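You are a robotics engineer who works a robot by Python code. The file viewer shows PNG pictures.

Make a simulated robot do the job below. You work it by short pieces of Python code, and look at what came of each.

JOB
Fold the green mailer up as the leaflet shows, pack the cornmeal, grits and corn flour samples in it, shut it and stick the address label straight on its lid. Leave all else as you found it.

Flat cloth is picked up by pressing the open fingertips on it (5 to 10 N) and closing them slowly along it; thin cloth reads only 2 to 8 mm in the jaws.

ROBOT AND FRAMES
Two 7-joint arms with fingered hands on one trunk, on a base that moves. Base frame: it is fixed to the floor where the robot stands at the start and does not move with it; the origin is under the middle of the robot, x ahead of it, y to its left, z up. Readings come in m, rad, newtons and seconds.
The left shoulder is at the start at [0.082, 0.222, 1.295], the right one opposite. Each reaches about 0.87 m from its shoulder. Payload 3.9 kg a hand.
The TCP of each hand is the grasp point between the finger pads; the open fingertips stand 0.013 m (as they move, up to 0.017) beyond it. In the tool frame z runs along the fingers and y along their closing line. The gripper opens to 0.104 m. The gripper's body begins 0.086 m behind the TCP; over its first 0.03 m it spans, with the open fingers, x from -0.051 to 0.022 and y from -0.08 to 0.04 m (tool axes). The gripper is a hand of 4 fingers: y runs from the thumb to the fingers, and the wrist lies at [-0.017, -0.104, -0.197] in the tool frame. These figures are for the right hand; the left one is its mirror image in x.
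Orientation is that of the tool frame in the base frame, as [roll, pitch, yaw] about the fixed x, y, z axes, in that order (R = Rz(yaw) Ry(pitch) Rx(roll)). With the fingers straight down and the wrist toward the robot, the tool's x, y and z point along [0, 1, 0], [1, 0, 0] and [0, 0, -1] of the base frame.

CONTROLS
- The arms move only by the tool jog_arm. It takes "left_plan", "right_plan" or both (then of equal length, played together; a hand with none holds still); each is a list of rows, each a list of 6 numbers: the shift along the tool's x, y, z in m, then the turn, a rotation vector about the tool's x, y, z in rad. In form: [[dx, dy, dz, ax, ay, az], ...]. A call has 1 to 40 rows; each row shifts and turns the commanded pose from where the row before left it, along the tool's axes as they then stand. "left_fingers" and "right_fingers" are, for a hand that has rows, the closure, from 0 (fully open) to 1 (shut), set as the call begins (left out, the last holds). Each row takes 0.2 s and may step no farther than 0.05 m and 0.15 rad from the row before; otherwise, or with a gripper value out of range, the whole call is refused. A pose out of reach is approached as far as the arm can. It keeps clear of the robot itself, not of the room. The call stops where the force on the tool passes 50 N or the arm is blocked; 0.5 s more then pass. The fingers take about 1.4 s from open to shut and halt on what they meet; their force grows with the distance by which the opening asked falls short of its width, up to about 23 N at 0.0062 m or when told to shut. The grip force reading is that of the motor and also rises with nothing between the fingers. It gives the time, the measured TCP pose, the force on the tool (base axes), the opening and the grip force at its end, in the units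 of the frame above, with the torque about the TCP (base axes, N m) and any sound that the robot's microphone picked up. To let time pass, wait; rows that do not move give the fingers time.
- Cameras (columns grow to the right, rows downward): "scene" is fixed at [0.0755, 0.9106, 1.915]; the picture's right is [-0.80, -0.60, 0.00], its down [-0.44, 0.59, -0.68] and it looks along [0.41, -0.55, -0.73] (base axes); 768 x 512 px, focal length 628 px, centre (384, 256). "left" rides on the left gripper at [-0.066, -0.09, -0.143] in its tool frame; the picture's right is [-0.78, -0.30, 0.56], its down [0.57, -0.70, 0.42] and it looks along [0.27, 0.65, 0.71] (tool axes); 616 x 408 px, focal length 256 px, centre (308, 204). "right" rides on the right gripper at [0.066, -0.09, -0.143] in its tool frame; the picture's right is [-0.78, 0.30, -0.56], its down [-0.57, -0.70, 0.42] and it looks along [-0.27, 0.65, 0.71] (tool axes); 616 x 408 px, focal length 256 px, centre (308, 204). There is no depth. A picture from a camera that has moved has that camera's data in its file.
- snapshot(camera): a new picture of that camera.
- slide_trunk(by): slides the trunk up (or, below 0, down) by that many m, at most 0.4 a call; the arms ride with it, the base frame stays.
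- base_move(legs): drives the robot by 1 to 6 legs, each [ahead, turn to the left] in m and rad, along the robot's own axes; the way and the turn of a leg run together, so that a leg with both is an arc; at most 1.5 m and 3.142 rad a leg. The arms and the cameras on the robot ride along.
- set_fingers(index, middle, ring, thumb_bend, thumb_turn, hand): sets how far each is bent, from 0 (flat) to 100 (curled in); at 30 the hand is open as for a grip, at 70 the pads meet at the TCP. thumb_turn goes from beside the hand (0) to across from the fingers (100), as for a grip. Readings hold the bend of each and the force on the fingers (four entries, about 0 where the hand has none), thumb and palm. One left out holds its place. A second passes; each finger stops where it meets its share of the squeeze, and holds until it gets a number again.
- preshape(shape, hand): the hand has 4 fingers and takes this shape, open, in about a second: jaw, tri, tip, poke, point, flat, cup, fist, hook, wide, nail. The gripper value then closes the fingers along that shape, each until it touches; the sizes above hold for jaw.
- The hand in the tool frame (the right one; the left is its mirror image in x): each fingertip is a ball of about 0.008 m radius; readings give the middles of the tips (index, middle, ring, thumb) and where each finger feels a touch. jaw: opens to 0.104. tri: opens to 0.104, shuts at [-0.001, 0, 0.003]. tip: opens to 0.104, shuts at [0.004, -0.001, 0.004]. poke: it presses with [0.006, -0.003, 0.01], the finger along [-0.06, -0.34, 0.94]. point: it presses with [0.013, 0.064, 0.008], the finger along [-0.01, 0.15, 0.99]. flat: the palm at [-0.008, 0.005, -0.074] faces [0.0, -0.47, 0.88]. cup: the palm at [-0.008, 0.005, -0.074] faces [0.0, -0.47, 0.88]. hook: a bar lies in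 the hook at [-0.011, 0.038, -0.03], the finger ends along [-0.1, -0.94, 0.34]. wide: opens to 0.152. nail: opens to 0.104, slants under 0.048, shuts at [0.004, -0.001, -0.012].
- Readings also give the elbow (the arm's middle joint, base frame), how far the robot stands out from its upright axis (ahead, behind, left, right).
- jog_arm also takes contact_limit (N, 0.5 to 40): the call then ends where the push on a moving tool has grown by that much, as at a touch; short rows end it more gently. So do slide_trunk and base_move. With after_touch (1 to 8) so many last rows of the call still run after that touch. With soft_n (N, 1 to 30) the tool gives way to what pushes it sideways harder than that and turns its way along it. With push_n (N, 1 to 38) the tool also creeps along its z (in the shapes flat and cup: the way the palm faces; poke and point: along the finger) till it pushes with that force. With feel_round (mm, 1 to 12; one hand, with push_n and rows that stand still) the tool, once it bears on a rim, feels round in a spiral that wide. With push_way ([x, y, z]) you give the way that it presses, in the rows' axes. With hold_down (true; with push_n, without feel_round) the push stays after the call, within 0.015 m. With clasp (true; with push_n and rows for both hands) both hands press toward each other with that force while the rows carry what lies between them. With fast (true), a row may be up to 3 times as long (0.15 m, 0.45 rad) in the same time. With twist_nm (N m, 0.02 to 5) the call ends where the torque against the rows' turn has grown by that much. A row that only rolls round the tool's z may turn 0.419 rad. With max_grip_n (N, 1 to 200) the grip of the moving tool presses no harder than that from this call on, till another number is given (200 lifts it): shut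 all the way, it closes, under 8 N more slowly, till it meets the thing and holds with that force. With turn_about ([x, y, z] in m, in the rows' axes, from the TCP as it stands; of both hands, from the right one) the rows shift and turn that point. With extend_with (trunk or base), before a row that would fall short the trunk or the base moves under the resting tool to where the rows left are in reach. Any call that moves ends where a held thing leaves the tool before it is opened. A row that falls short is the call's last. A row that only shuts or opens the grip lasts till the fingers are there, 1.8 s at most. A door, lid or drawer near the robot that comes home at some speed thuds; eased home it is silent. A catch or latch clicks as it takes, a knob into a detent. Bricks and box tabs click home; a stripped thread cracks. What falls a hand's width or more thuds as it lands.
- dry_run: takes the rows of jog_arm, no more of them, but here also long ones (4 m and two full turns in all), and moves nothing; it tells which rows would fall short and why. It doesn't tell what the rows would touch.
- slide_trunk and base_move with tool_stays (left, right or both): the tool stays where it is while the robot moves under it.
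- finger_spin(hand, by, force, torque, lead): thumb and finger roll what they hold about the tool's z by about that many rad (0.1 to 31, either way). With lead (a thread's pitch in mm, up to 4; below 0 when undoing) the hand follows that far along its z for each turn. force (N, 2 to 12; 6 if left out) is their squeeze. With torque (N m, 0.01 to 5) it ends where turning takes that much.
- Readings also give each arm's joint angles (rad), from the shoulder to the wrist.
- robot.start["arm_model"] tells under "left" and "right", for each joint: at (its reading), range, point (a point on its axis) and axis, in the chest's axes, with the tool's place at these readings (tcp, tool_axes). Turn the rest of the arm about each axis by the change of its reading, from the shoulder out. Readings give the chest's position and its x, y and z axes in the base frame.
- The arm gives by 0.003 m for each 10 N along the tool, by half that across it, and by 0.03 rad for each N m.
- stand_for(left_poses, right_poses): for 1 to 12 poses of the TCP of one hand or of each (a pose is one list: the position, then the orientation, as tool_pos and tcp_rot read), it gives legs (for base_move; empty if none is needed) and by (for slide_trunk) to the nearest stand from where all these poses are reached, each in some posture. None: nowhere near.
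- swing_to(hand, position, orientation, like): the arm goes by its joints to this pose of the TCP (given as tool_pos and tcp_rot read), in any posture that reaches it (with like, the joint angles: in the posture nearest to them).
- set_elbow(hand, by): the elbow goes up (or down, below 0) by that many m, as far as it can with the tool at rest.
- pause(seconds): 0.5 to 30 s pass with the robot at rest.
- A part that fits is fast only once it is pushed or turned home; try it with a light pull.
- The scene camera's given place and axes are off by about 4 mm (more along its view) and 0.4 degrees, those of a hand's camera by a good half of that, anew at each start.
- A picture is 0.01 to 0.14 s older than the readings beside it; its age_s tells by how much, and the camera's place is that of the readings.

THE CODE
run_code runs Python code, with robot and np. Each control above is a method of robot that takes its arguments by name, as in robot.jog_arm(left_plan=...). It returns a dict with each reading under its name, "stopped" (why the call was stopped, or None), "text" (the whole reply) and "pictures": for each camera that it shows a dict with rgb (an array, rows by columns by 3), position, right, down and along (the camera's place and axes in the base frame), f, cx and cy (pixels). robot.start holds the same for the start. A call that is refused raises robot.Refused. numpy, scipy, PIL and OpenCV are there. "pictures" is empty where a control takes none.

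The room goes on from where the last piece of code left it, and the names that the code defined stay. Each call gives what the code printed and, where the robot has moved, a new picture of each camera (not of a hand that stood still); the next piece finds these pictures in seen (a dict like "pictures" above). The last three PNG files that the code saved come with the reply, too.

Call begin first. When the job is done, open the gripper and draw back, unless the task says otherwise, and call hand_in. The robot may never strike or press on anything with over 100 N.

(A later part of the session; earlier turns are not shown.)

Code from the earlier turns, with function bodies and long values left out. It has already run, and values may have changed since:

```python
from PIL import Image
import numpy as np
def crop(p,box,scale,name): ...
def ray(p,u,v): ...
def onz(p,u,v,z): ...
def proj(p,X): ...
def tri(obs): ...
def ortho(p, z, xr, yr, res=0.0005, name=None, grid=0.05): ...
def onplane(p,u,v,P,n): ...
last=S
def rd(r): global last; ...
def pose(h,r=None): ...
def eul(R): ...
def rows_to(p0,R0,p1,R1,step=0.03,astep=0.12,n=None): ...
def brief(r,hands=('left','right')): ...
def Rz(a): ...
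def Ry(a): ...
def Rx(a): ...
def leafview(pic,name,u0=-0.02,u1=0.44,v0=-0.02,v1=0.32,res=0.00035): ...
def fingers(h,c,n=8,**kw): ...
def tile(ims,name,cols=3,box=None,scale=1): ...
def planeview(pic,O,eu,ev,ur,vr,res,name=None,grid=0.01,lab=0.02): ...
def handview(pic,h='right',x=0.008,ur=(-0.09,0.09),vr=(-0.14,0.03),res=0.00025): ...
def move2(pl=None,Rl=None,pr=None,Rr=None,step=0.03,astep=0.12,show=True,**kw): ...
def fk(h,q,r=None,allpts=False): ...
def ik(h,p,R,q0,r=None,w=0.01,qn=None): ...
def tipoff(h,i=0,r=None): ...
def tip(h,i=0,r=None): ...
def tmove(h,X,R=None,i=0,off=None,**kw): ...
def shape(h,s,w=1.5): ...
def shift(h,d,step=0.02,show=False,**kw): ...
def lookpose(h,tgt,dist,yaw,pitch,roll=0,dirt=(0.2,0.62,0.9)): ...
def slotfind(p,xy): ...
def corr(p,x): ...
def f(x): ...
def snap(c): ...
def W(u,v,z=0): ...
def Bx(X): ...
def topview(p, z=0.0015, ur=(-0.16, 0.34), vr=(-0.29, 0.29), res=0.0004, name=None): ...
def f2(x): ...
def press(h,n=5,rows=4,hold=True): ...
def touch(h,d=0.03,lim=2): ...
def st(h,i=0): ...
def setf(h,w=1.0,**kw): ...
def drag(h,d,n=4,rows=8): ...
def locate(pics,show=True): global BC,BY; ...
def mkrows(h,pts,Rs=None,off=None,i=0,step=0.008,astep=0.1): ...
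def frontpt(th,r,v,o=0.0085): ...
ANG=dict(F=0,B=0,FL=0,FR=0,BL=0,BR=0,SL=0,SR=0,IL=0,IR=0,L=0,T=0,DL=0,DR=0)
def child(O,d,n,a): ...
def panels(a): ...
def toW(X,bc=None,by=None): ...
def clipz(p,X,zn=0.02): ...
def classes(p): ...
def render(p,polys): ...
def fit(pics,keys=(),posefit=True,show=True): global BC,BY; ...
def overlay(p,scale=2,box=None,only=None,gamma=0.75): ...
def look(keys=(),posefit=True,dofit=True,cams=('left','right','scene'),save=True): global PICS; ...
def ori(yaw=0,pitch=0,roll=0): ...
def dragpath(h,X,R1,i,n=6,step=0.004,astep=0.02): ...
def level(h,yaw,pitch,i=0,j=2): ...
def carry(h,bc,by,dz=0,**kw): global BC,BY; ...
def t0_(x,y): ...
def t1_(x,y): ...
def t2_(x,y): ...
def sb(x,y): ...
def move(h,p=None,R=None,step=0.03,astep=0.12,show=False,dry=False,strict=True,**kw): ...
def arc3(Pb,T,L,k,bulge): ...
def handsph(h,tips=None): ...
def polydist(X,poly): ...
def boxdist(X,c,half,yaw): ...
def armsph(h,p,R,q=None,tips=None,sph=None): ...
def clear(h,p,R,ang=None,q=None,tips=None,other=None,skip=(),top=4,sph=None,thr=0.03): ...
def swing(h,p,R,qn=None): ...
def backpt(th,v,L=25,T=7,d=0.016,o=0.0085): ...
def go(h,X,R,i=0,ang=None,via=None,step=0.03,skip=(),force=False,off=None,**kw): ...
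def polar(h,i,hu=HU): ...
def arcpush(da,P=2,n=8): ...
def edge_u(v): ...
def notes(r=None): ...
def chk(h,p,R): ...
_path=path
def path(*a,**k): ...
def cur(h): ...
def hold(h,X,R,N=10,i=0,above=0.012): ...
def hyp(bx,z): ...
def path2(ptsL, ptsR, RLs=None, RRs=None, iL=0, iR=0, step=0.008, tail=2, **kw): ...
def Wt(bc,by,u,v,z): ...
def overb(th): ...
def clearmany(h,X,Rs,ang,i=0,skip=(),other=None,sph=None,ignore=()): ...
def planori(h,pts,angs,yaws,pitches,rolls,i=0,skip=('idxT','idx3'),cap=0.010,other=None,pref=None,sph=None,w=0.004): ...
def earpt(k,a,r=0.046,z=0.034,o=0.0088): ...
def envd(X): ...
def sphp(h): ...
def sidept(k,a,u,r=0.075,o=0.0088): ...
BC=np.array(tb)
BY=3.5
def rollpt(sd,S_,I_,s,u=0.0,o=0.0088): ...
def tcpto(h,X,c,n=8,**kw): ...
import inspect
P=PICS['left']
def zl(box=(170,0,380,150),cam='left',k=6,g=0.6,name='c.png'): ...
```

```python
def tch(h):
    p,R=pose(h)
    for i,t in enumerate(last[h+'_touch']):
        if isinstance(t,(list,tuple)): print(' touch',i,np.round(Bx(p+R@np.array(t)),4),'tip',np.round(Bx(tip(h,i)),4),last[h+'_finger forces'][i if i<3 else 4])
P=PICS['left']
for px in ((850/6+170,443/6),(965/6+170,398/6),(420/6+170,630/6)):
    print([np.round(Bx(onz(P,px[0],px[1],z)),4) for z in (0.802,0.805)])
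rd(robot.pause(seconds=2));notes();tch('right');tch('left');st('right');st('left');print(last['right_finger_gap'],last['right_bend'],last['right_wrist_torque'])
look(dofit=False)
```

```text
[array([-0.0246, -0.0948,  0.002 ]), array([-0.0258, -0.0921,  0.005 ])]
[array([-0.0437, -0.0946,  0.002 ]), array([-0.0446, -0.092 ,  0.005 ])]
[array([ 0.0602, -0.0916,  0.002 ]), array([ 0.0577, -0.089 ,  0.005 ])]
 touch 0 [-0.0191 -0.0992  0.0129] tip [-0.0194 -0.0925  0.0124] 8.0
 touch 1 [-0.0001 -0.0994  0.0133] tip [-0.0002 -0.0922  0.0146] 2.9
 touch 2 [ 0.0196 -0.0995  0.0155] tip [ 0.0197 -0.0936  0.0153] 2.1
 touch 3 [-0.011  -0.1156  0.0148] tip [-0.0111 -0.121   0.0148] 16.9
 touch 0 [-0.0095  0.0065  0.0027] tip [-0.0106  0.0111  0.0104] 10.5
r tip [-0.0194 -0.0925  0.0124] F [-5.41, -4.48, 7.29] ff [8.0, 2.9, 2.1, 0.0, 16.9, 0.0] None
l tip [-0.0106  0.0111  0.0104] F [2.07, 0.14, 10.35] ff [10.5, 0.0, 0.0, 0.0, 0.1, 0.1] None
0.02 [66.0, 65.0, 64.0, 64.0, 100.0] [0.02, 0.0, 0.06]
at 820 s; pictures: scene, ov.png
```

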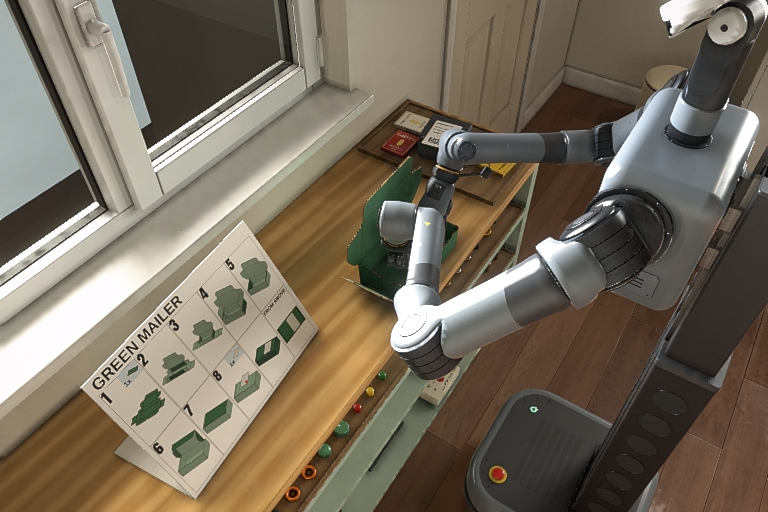

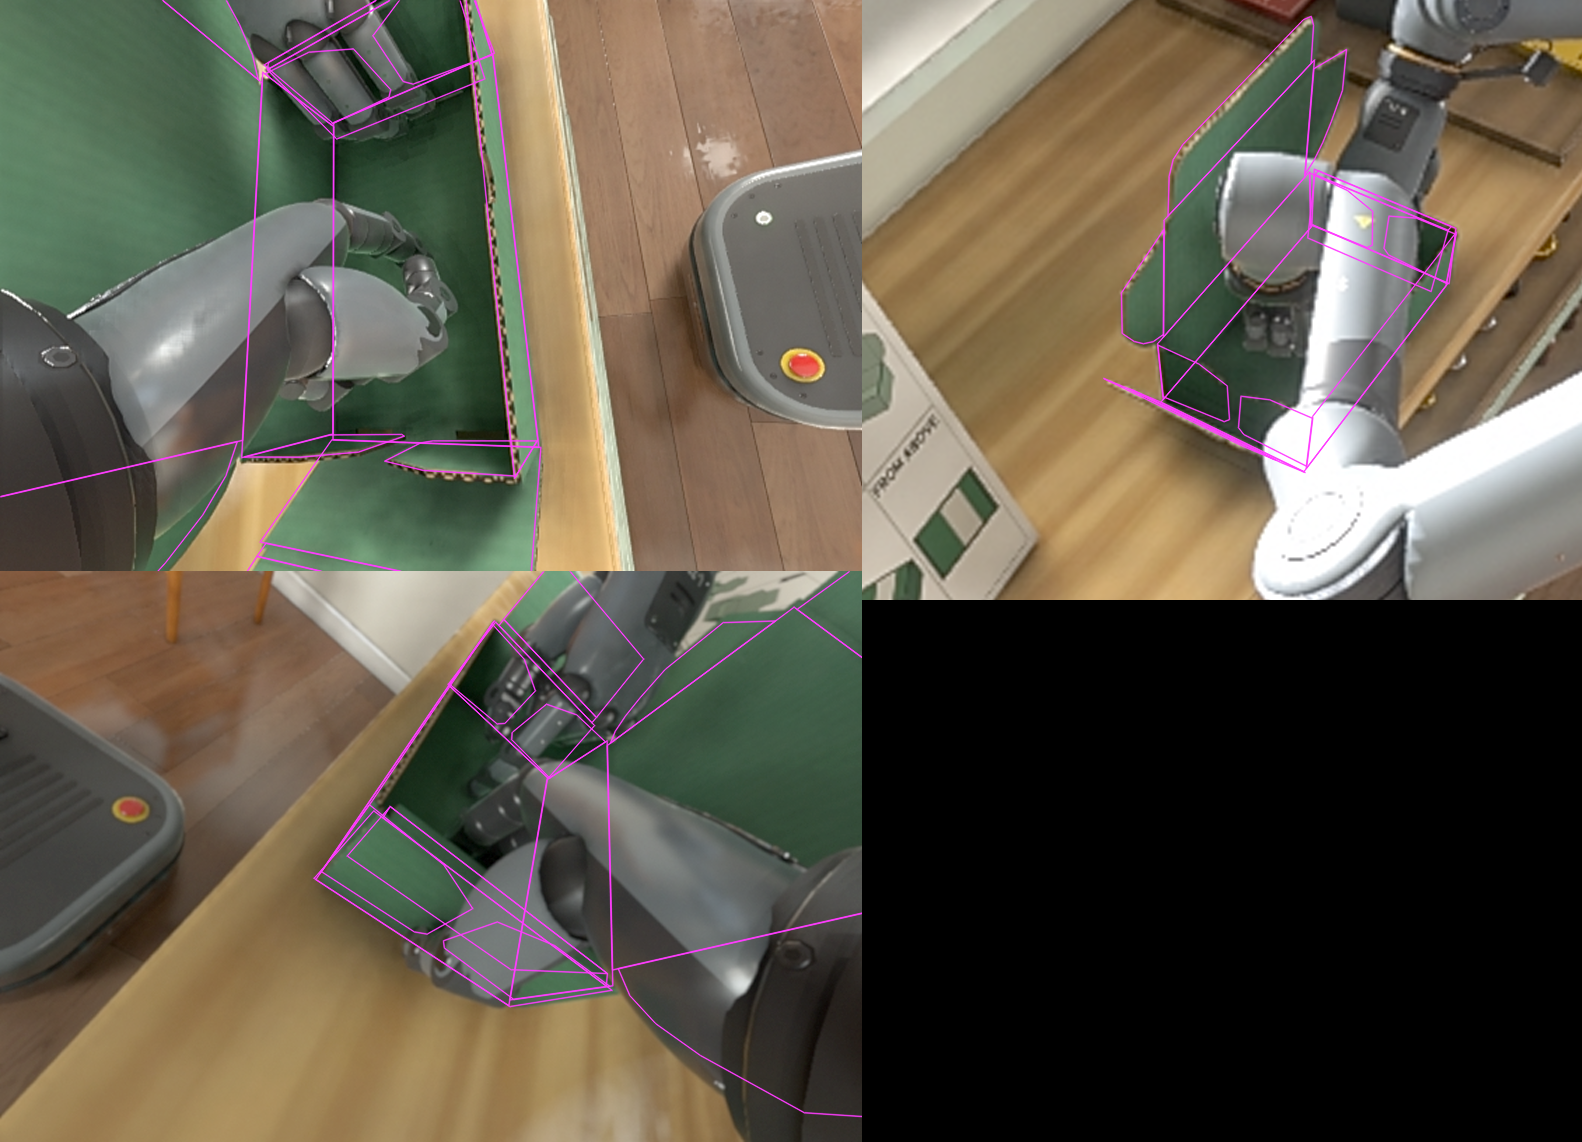

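```python
for v in (-0.111,-0.114):
    tcpto('right',W(-0.011,v,0.019),1.0,n=6)
    tch('right');st('right');print(last['right_finger_gap'],last['right_bend'],np.round(Bx(pose('right')[0]),4))
zl()
```

```text
>> heard: click, click
 touch 0 [-0.0192 -0.1057  0.0135] tip [-0.0189 -0.1007  0.0137] 8.5
 touch 1 [ 0.0002 -0.1052  0.0132] tip [ 0.0003 -0.1002  0.0137] 4.3
 touch 2 [ 0.02   -0.1052  0.0166] tip [ 0.0199 -0.0987  0.0169] 1.8
 touch 3 [-0.011  -0.1146  0.0154] tip [-0.0109 -0.1205  0.0157] 18.0
r tip [-0.0189 -0.1007  0.0137] F [-2.62, -3.98, 0.65] ff [8.5, 4.3, 1.8, 0.0, 18.0, 0.0] None
0.013 [68.0, 67.0, 66.0, 67.0, 100.0] [-0.011  -0.1128  0.0167]
 touch 0 [-0.019  -0.1065  0.014 ] tip [-0.0186 -0.1007  0.0141] 7.9
 touch 1 [-0.0004 -0.105   0.0141] tip [ 0.0006 -0.1002  0.0141] 4.4
 touch 2 [ 0.0214 -0.1041  0.0174] tip [ 0.0202 -0.0987  0.0173] 1.9
 touch 3 [-0.0101 -0.114   0.0153] tip [-0.0106 -0.1205  0.0161] 16.5
r tip [-0.0186 -0.1007  0.0141] F [-0.65, -2.48, -5.29] ff [7.9, 4.4, 1.9, 0.0, 16.5, 0.0] None
0.0125 [68.0, 67.0, 66.0, 67.0, 100.0] [-0.0107 -0.1128  0.0171]
at 823 s; pictures: scene, right, c.png
```

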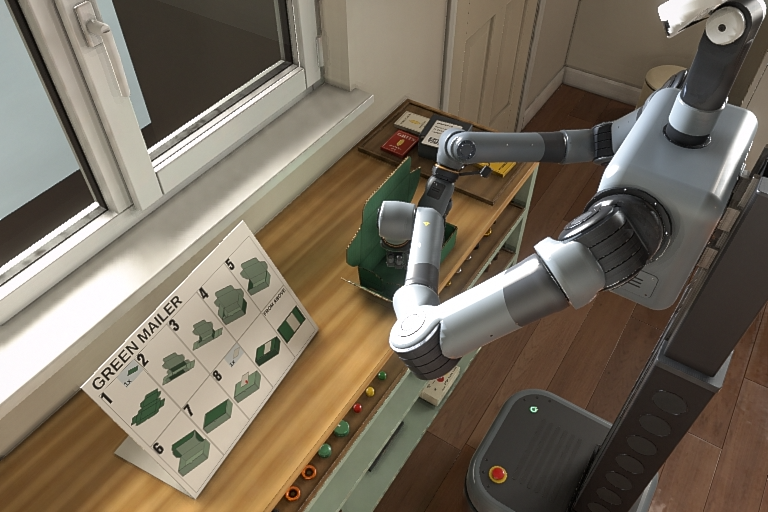

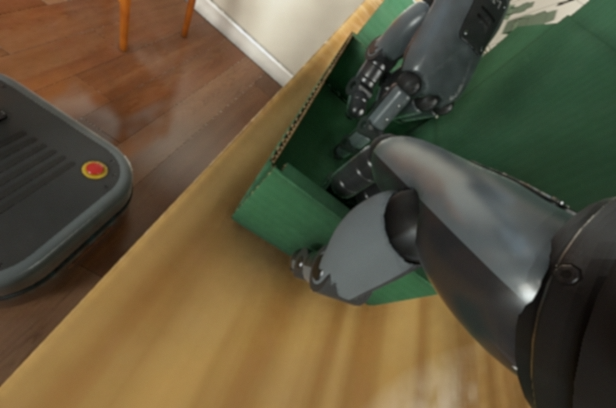

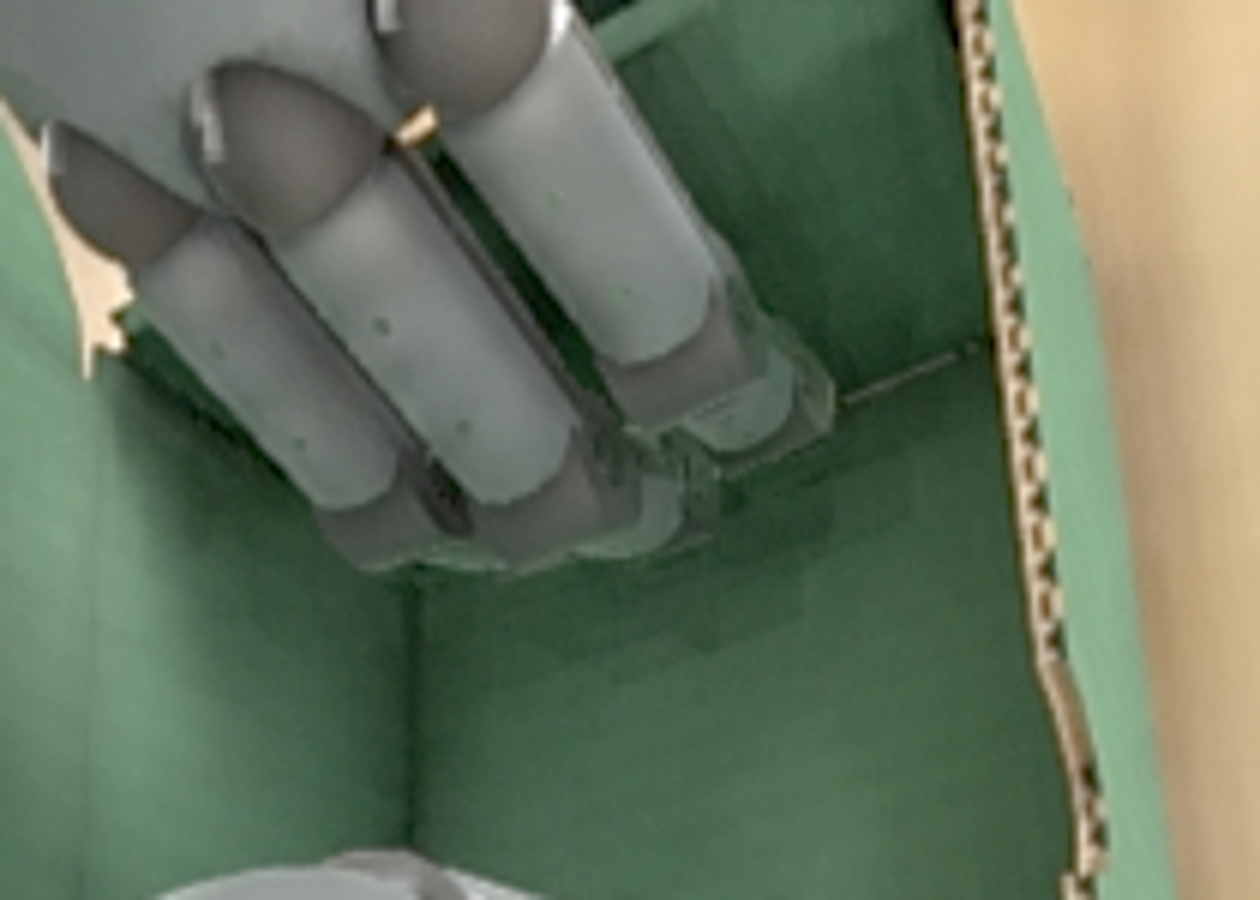

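```python
tcpto('right',W(-0.011,-0.111,0.018),0.6,n=5)
tch('right');st('right')
tcpto('right',W(-0.011,-0.111,0.11),0.6,n=8)
look(('SL','B','L'))
zl()
print(ANG,BC,BY)
```

```text
>> heard: click, click, click, click
Traceback (most recent call last):
  File "code90", line 2, in <module>
    tch('right');st('right')
    ~~~^^^^^^^^^
  File "code88", line 3, in tch
    for i,t in enumerate(last[h+'_touch']):
                         ~~~~^^^^^^^^^^^^
KeyError: 'right_touch'
at 827 s; pictures: scene, right, left
```

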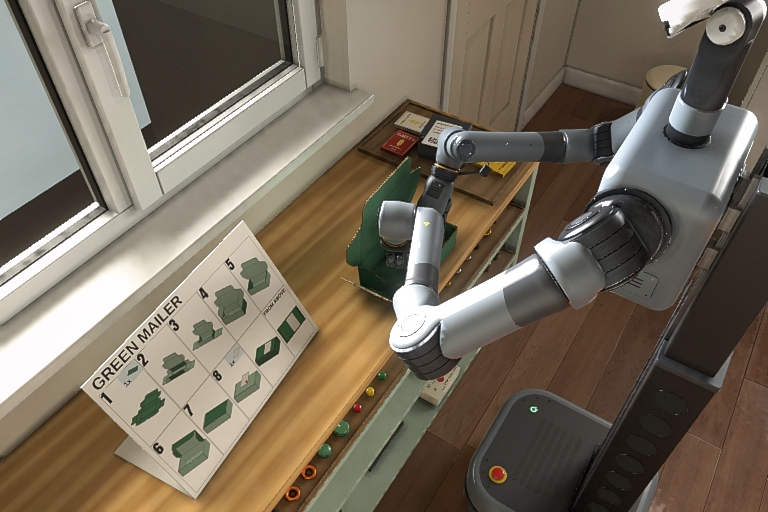

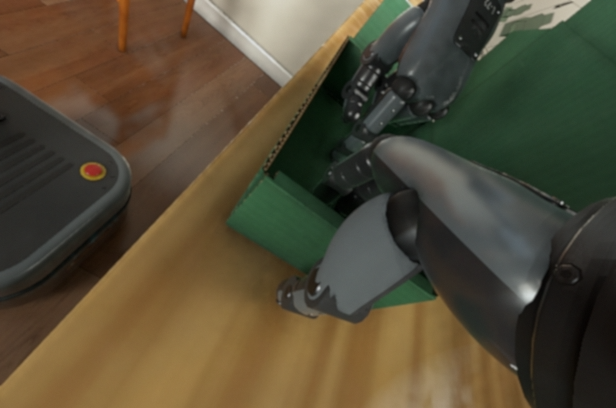

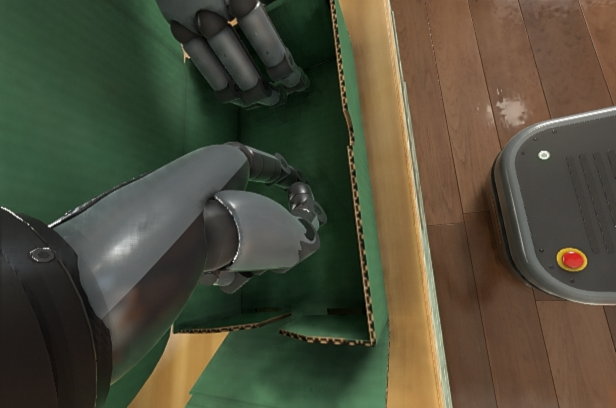

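```python
def tch(h):
    p,R=pose(h)
    for i,t in enumerate(last.get(h+'_touch',[])):
        if isinstance(t,(list,tuple)): print(' touch',i,np.round(Bx(p+R@np.array(t)),4),'tip',np.round(Bx(tip(h,i)),4),last[h+'_finger forces'][i if i<3 else 4])
st('right')
tcpto('right',W(-0.011,-0.111,0.11),0.6,n=8)
ANG['IR']=180
look(('SL','B','L'))
zl()
print(ANG,BC,BY)
```

```text
r tip [-0.0178 -0.0805  0.0167] F [-0.12, -0.08, -0.14] ff [0.1, 0.0, 0.0, 0.0, 0.0, 0.0] None
BC [0.631  0.0625 0.8   ] BY 5.30 moved [-0.8  3.1] {'SL': 55.0, 'B': 87.0, 'L': 7.0}
{'F': 87, 'B': np.float64(87.0), 'FL': np.float64(89.0), 'FR': np.float64(89.0), 'BL': np.float64(92.0), 'BR': np.float64(91.0), 'SL': np.float64(55.0), 'SR': 90, 'IL': 0, 'IR': 180, 'L': np.float64(7.0), 'T': 0, 'DL': 0, 'DR': 0} [0.631  0.0625 0.8   ] 5.300000000000001
at 829 s; pictures: scene, right, ov.png, c.png
```

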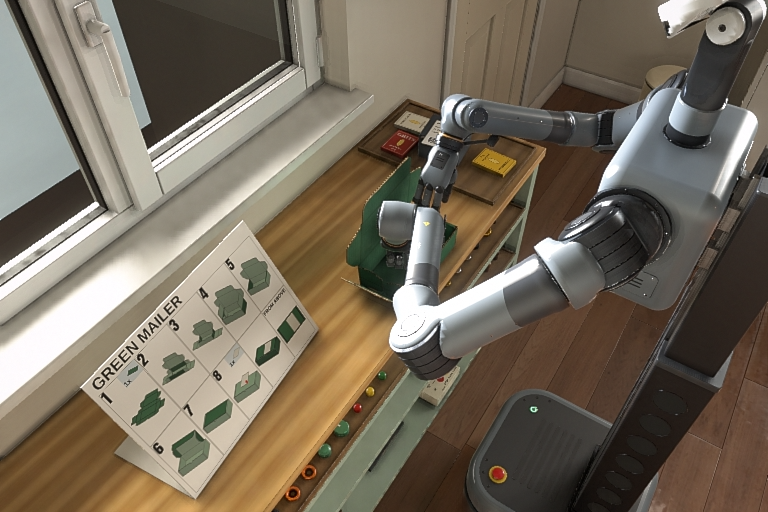

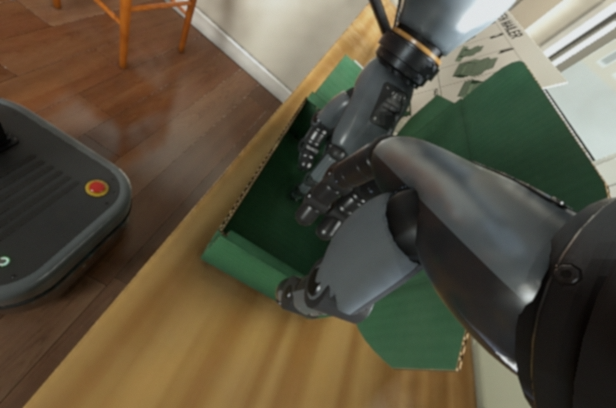

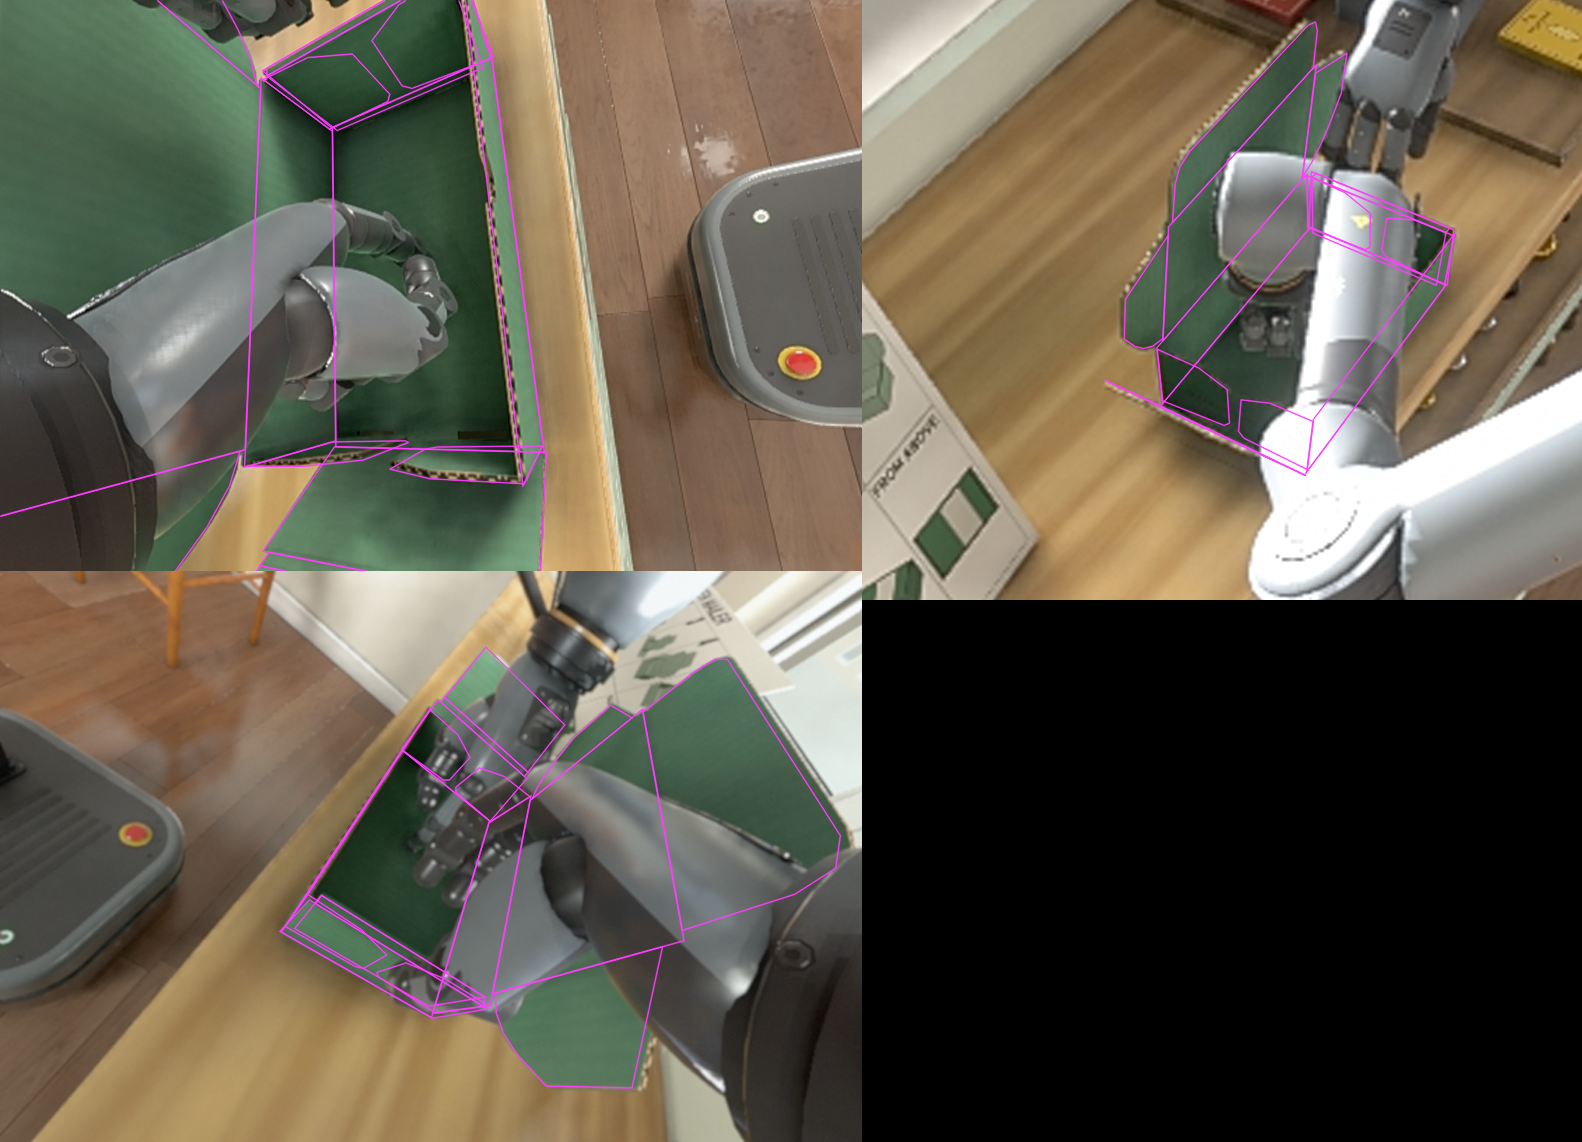

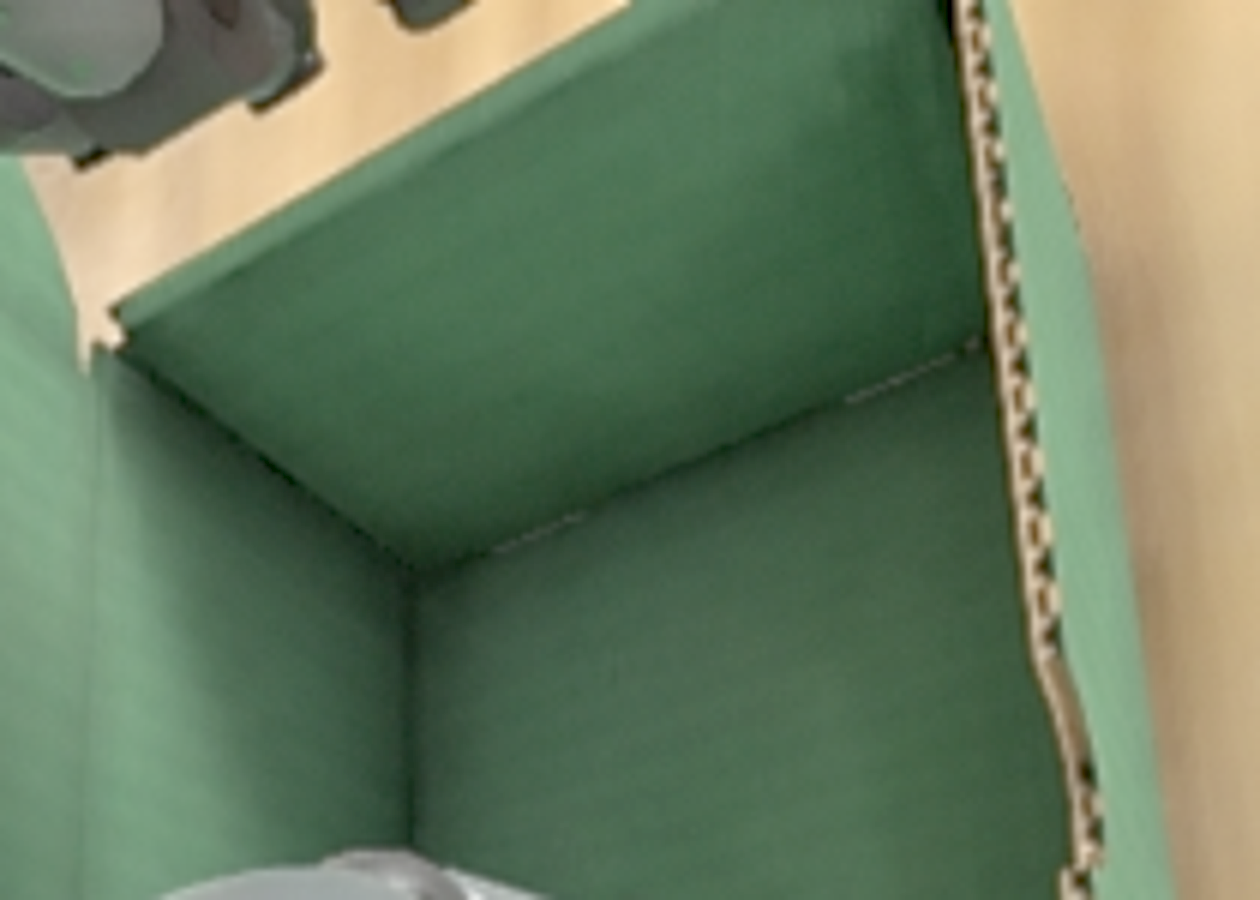

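```python
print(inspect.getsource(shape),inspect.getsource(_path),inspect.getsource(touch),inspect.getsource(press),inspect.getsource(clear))
shift('left',[0,0,0.006]);notes()
X=tip('left',0);R=pose('left')[1]
go('left',W(-0.011,0.03,0.14),R,i=0,via=[W(-0.011,0.011,0.05)],force=True)
go('left',W(-0.02,0.2,0.19),ori(-88,-20),i=0,force=True)
st('left')
```

```text
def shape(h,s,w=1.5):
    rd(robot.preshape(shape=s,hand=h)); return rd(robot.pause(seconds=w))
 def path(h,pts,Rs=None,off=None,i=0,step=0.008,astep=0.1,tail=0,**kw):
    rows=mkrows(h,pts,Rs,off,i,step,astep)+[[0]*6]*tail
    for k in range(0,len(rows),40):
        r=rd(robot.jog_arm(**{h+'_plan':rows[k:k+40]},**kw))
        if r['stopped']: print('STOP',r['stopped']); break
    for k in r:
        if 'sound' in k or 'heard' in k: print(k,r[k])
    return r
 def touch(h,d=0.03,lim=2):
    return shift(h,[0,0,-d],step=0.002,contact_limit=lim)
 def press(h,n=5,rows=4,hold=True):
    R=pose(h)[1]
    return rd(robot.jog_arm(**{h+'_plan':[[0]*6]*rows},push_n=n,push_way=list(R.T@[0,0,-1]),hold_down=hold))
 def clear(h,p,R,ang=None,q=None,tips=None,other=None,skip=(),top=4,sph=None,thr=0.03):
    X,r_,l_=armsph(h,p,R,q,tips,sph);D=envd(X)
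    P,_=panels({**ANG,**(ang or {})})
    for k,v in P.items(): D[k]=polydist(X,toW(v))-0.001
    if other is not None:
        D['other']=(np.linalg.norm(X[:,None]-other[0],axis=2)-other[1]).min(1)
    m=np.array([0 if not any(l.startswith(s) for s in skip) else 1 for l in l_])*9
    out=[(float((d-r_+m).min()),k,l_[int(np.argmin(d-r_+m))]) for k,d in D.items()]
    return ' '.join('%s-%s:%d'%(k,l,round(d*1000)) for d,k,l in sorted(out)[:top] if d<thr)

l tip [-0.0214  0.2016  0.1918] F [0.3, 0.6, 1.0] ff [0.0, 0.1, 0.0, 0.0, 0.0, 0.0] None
at 834 s; pictures: scene, left
```

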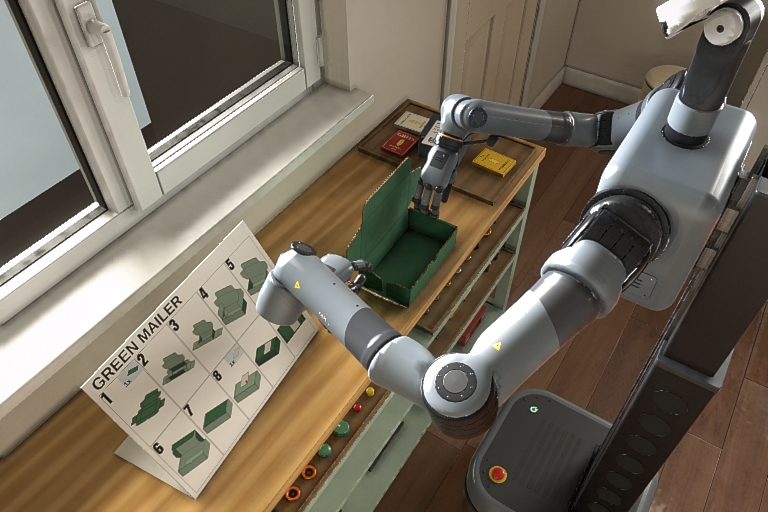

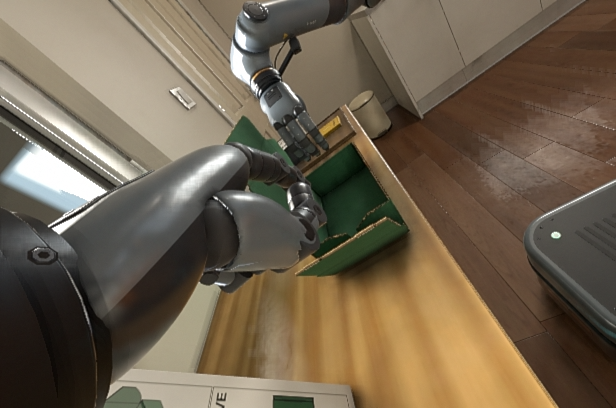

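```python
shift('right',[0,0,0.04])
shape('left','jaw',0.5);fingers('left',0.57,6,max_grip_n=200)
shape('right','point',1.5)
look(('SL','B','L','FL','BL'))
st('left',1);st('right',0)
print(last['left_fingertips'],last['right_fingertips'])
```

```text
BC [0.634  0.0625 0.8   ] BY 6.10 moved [ 3.  -0.3] {'SL': 55.0, 'B': 87.0, 'L': 7.0, 'FL': 89.0, 'BL': 78.0}
l tip [0.0011 0.2325 0.178 ] F [0.09, 0.17, -0.06] ff [0.0, 0.0, 0.0, 0.1, 0.0, 0.0] None
r tip [-0.0287 -0.0492  0.1486] F [0.22, 0.06, 0.13] ff [0.0, 0.0, 0.0, 0.0, 0.0, 0.1] None
[[-0.0098, 0.0305, 0.0039], [0.0105, 0.0301, 0.0032], [0.0328, 0.0298, 0.0013], [0.0004, -0.031, 0.0022]] [[0.0124, 0.063, 0.0003], [-0.0109, -0.007, -0.0565], [-0.03, -0.0087, -0.0605], [0.0195, 0.0299, -0.026]]
at 842 s; pictures: scene, right, left, ov.png
```

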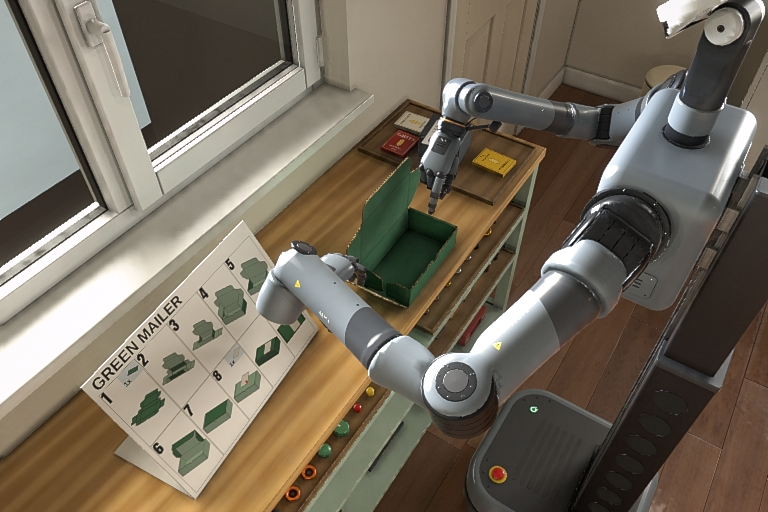

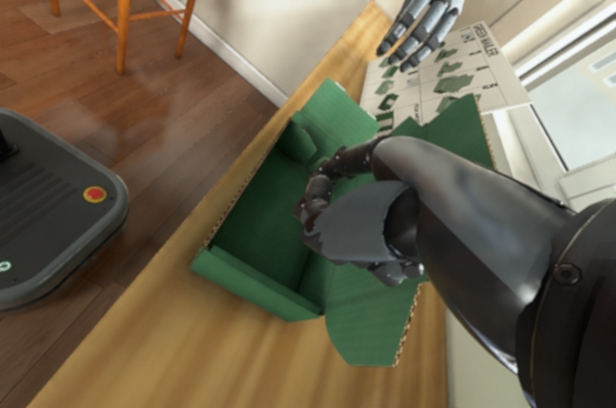

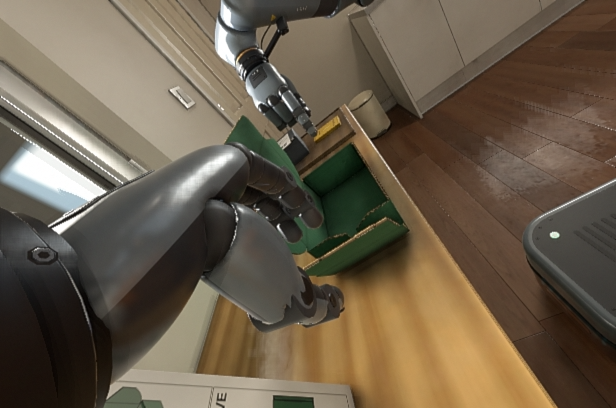

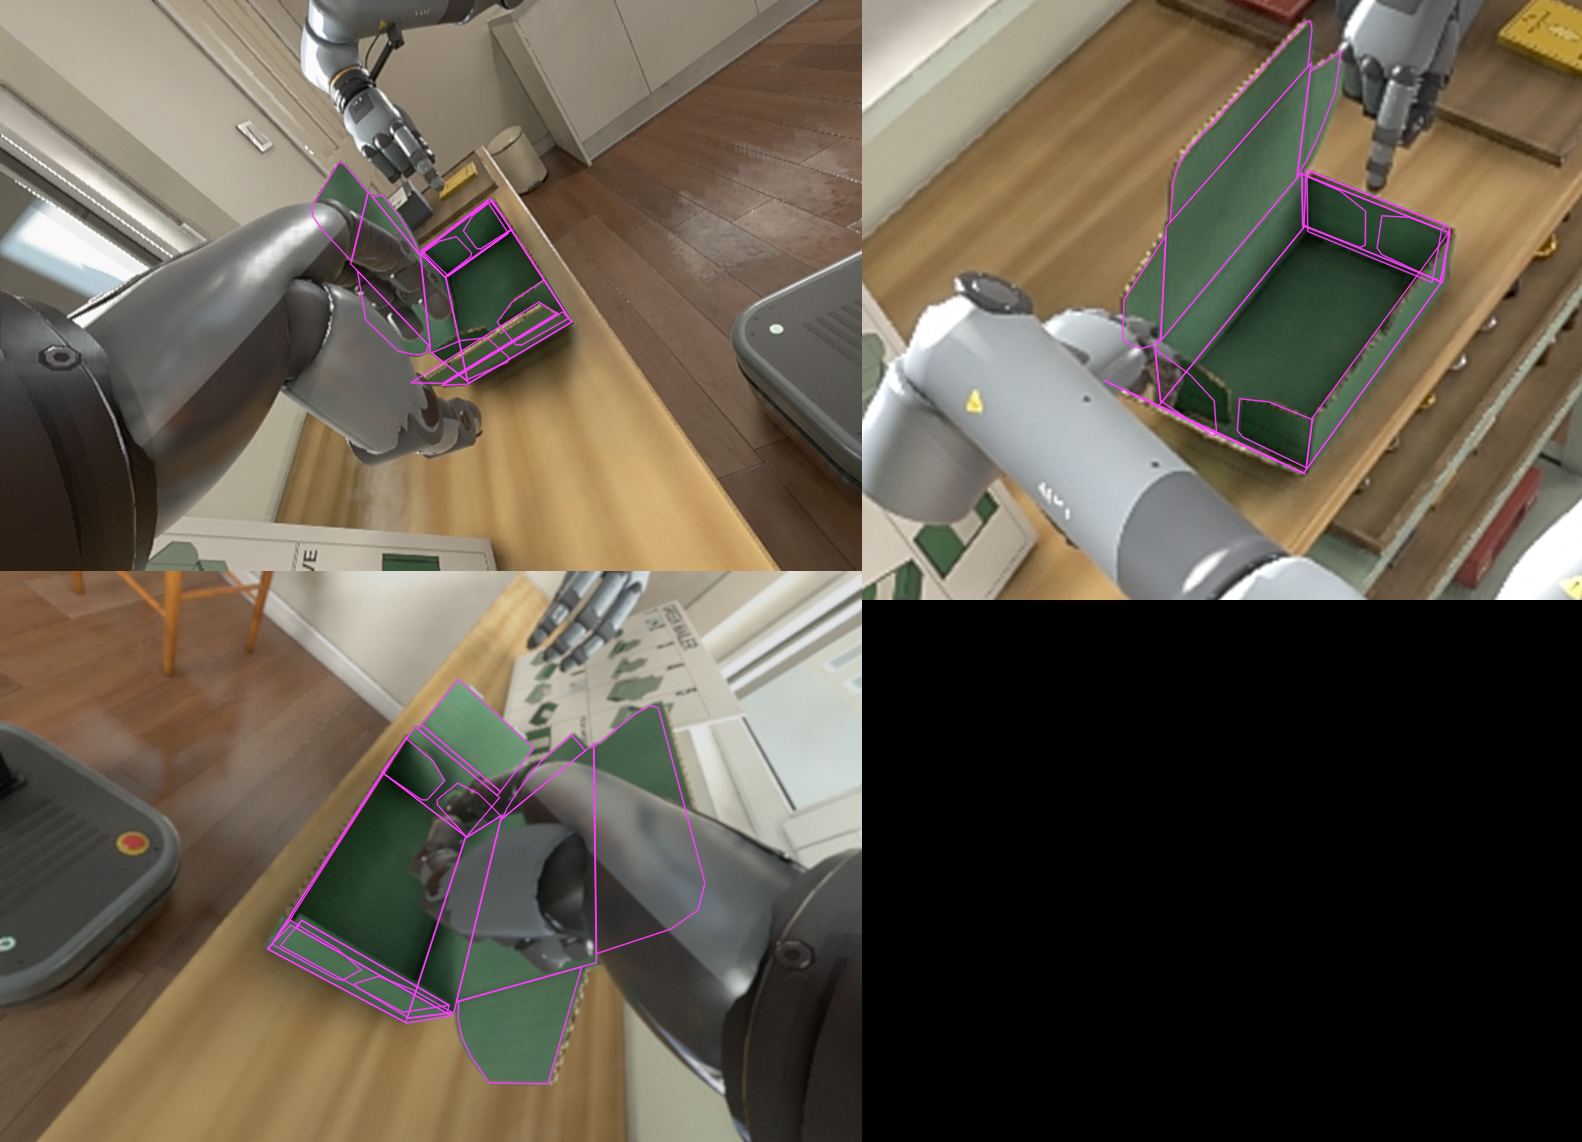

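```python
BC[:]=[0.6315,0.0625,0.8];BY=5.3;ANG.update(BL=92,L=6)
Rr=ori(62,20)
go('right',W(-0.012,-0.012,0.024),Rr,i=0,via=[W(-0.015,-0.02,0.13)],force=True)
touch('right');press('right',11,rows=10);st('right')
look(('SL','L'))
print(BC,BY)
```

```text
r tip [-0.0133 -0.0099  0.0105] F [-0.25, -2.31, 9.72] ff [12.4, 0.1, 0.0, 0.0, 0.0, 0.0] None
BC [0.6315 0.0615 0.8   ] BY 5.70 moved [-0.1 -1. ] {'SL': 54.0, 'L': 7.0}
[0.6315 0.0615 0.8   ] 5.7
at 850 s; pictures: scene, right, ov.png
```

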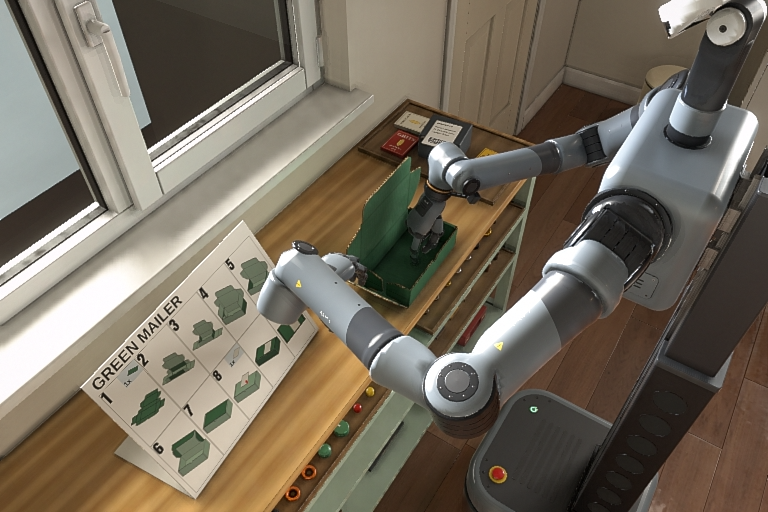

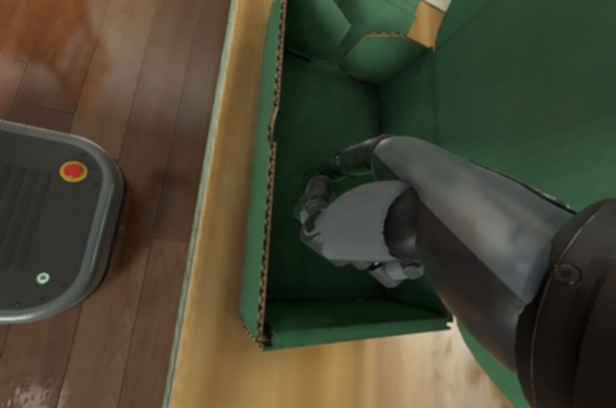

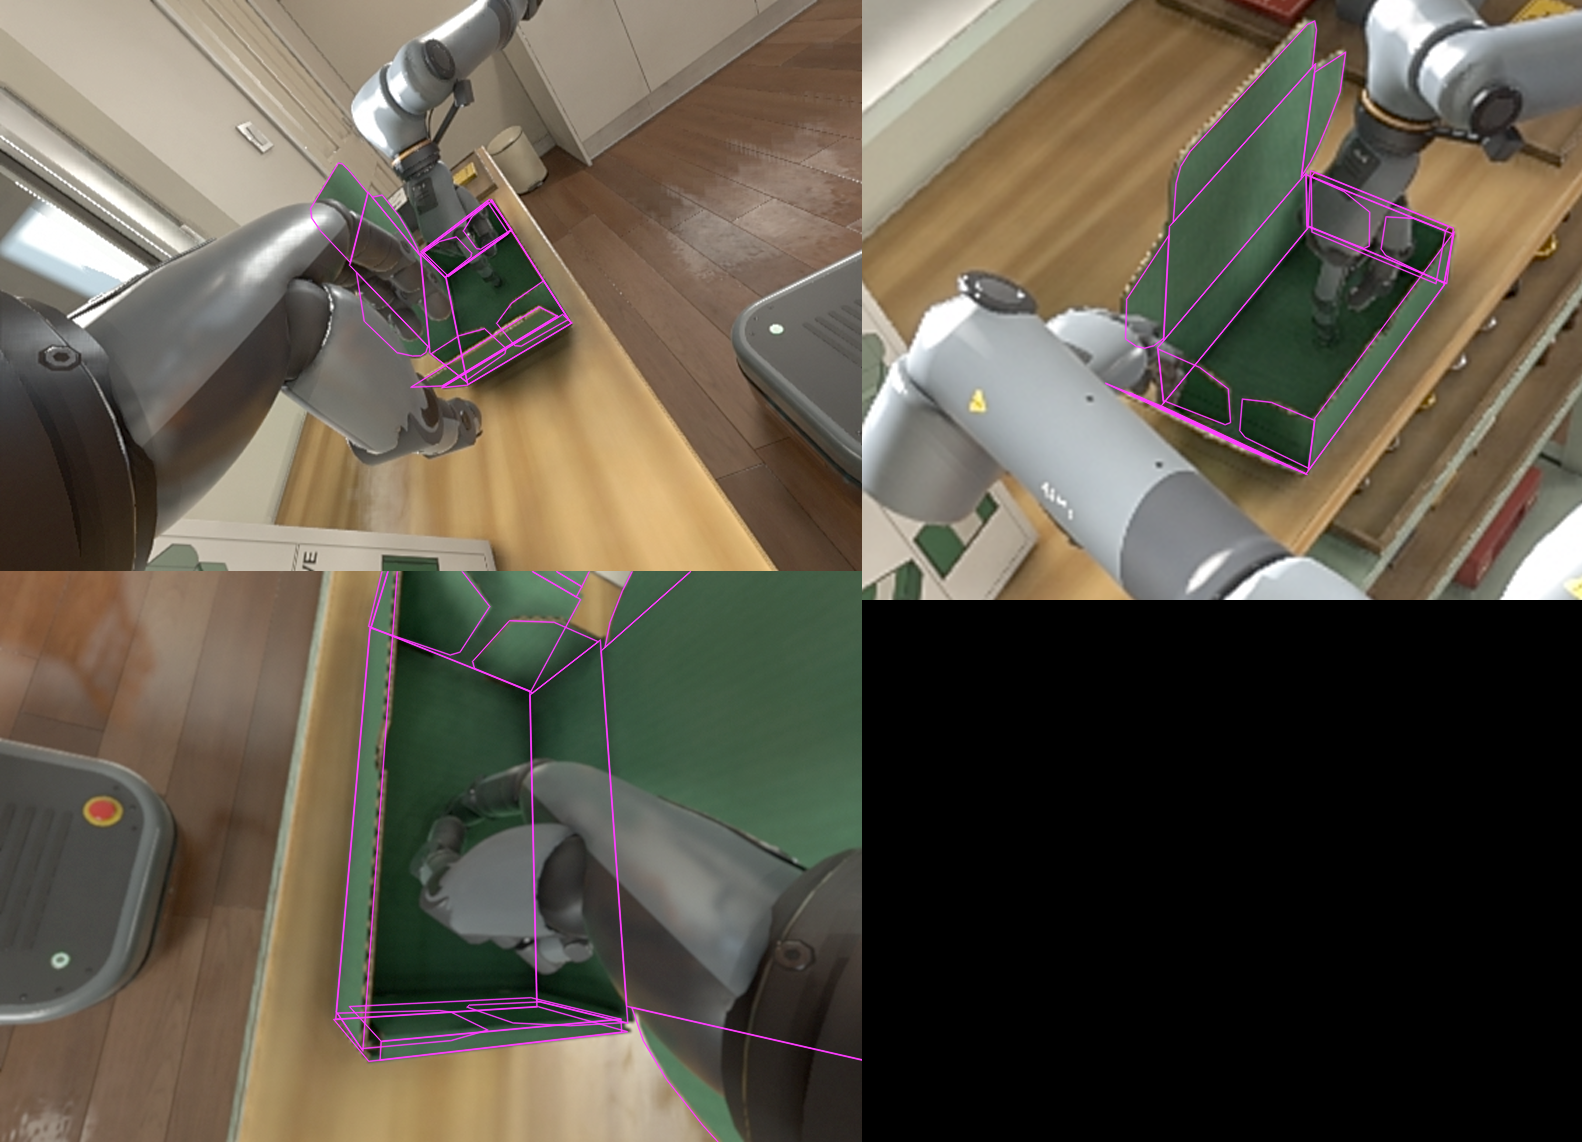

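```python
seqL=[(52,4,.052,-35),(65,20,.05,-30),(80,28,.047,-25),(91,32,.045,-20),(91,45,.043,-15),(91,60,.043,-10),(91,75,.043,-5),(91,90,.043,0),(91,102,.042,0),(91,114,.042,0),(91,126,.042,0),(91,136,.042,0)]
h='left';off=tipoff(h,1);q=np.array(last['left_joint angles']);sph=handsph(h)
pts=[(W(-0.003,0.228,0.15),-35,{}),(W(-0.003,0.228,0.082),-35,{})]+[(rollpt('L',S,I,s,-0.002),pt,{'SL':S,'IL':I}) for S,I,s,pt in seqL]
for X,pt,a in pts:
    R=ori(-88,pt);p=X-R@off;q,e1,e2=ik(h,p,R,q)
    print(np.round(Bx(X),3),pt,a,round(e1,3),round(e2,3),np.round(q,2),clear(h,p,R,a,q,other=cur('right'),sph=sph,top=5))
```

```text
[-0.003  0.228  0.15 ] -35 {} 0.0 0.0 [ 0.25  1.11 -0.33  1.48  2.41 -1.35 -1.61] 
[-0.003  0.228  0.082] -35 {} 0.0 0.0 [ 0.28  0.98 -0.4   1.29  2.33 -1.39 -1.73] IL-mid2:21
[-0.002  0.195  0.094] -35 {'SL': 52, 'IL': 4} 0.0 0.0 [ 0.27  0.99 -0.41  1.41  2.33 -1.3  -1.67] IL-idx2:-8
[-0.002  0.158  0.113] -30 {'SL': 65, 'IL': 20} 0.0 0.0 [ 0.28  1.05 -0.45  1.62  2.25 -1.15 -1.51] IL-mid2:-8
[-0.002  0.121  0.117] -25 {'SL': 80, 'IL': 28} 0.0 0.0 [ 0.33  1.07 -0.53  1.75  2.13 -1.03 -1.35] IL-mid2:-4
[-0.002  0.097  0.113] -20 {'SL': 91, 'IL': 32} 0.0 0.0 [ 0.39  1.07 -0.61  1.83  2.   -0.97 -1.2 ] IL-idxT:-2 DL-palm:29
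[-0.002  0.088  0.106] -15 {'SL': 91, 'IL': 45} 0.0 0.0 [ 0.45  1.08 -0.68  1.87  1.88 -0.94 -1.08] IL-idxT:-1 L-palm:24 DL-palm:25 T-palm:26
[-0.002  0.079  0.098] -10 {'SL': 91, 'IL': 60} 0.0 0.0 [ 0.5   1.07 -0.75  1.9   1.75 -0.93 -0.96] IL-idxT:-1 L-palm:22 T-palm:22 DL-palm:22 ML-thT:23
[-0.002  0.072  0.088] -5 {'SL': 91, 'IL': 75} 0.0 0.0 [ 0.55  1.04 -0.82  1.92  1.63 -0.95 -0.84] IL-idxT:-1 ML-thT:16 SL-thT:16 L-palm:22 T-palm:23
[-0.002  0.068  0.077] 0 {'SL': 91, 'IL': 90} 0.0 0.0 [ 0.59  1.01 -0.88  1.92  1.51 -0.98 -0.74] IL-idxT:-1 ML-thT:9 SL-thT:9 FL-thT:17 L-palm:22
[-0.002  0.068  0.067] 0 {'SL': 91, 'IL': 102} 0.0 0.0 [ 0.58  1.   -0.89  1.9   1.5  -0.97 -0.76] IL-idxT:-1 ML-thT:4 SL-thT:4 FL-thT:11 L-palm:23
[-0.002  0.069  0.058] 0 {'SL': 91, 'IL': 114} 0.0 0.0 [ 0.58  0.99 -0.9   1.88  1.5  -0.96 -0.77] IL-idxT:0 SL-thT:4 ML-thT:5 FL-thT:7 BL-thT:20
[-0.002  0.071  0.049] 0 {'SL': 91, 'IL': 126} 0.0 0.0 [ 0.57  0.98 -0.91  1.86  1.5  -0.95 -0.79] IL-midT:0 SL-thT:7 FL-thT:8 ML-th3:12 BL-thT:20
[-0.002  0.075  0.042] 0 {'SL': 91, 'IL': 136} 0.0 0.0 [ 0.56  0.98 -0.91  1.85  1.5  -0.94 -0.81] IL-midT:0 SL-thT:10 FL-thT:12 ML-th3:18 BL-thT:23
at 850 s; pictures: none, as the robot has not moved
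```

```python
go('left',W(-0.003,0.228,0.082),ori(-88,-35),i=1,via=[W(-0.003,0.228,0.15)])
for S,I,s,pt in seqL[:4]:
    path('left',[rollpt('L',S,I,s,-0.002)],[ori(-88,pt)],i=1,step=0.006);st('left',1)
ANG.update(SL=90,IL=32)
look(dofit=False)
```

```text
l tip [-0.0022  0.1948  0.0954] F [-0.1, 0.2, 0.5] ff [0.1, 0.0, 0.0, 0.0, 0.0, 0.0] None
l tip [-0.0023  0.1585  0.1144] F [0.1, 0.3, 0.2] ff [0.0, 0.4, 0.0, 0.0, 0.1, 0.1] None
l tip [-0.0031  0.1215  0.1158] F [0.0, 1.3, -0.5] ff [0.0, 0.8, 0.0, 0.1, 0.0, 0.1] None
l tip [-0.0003  0.0957  0.1143] F [0.4, 1.8, 0.4] ff [1.5, 0.6, 0.0, 0.0, 0.1, 0.1] None
at 860 s; pictures: scene, right, left, ov.png
```

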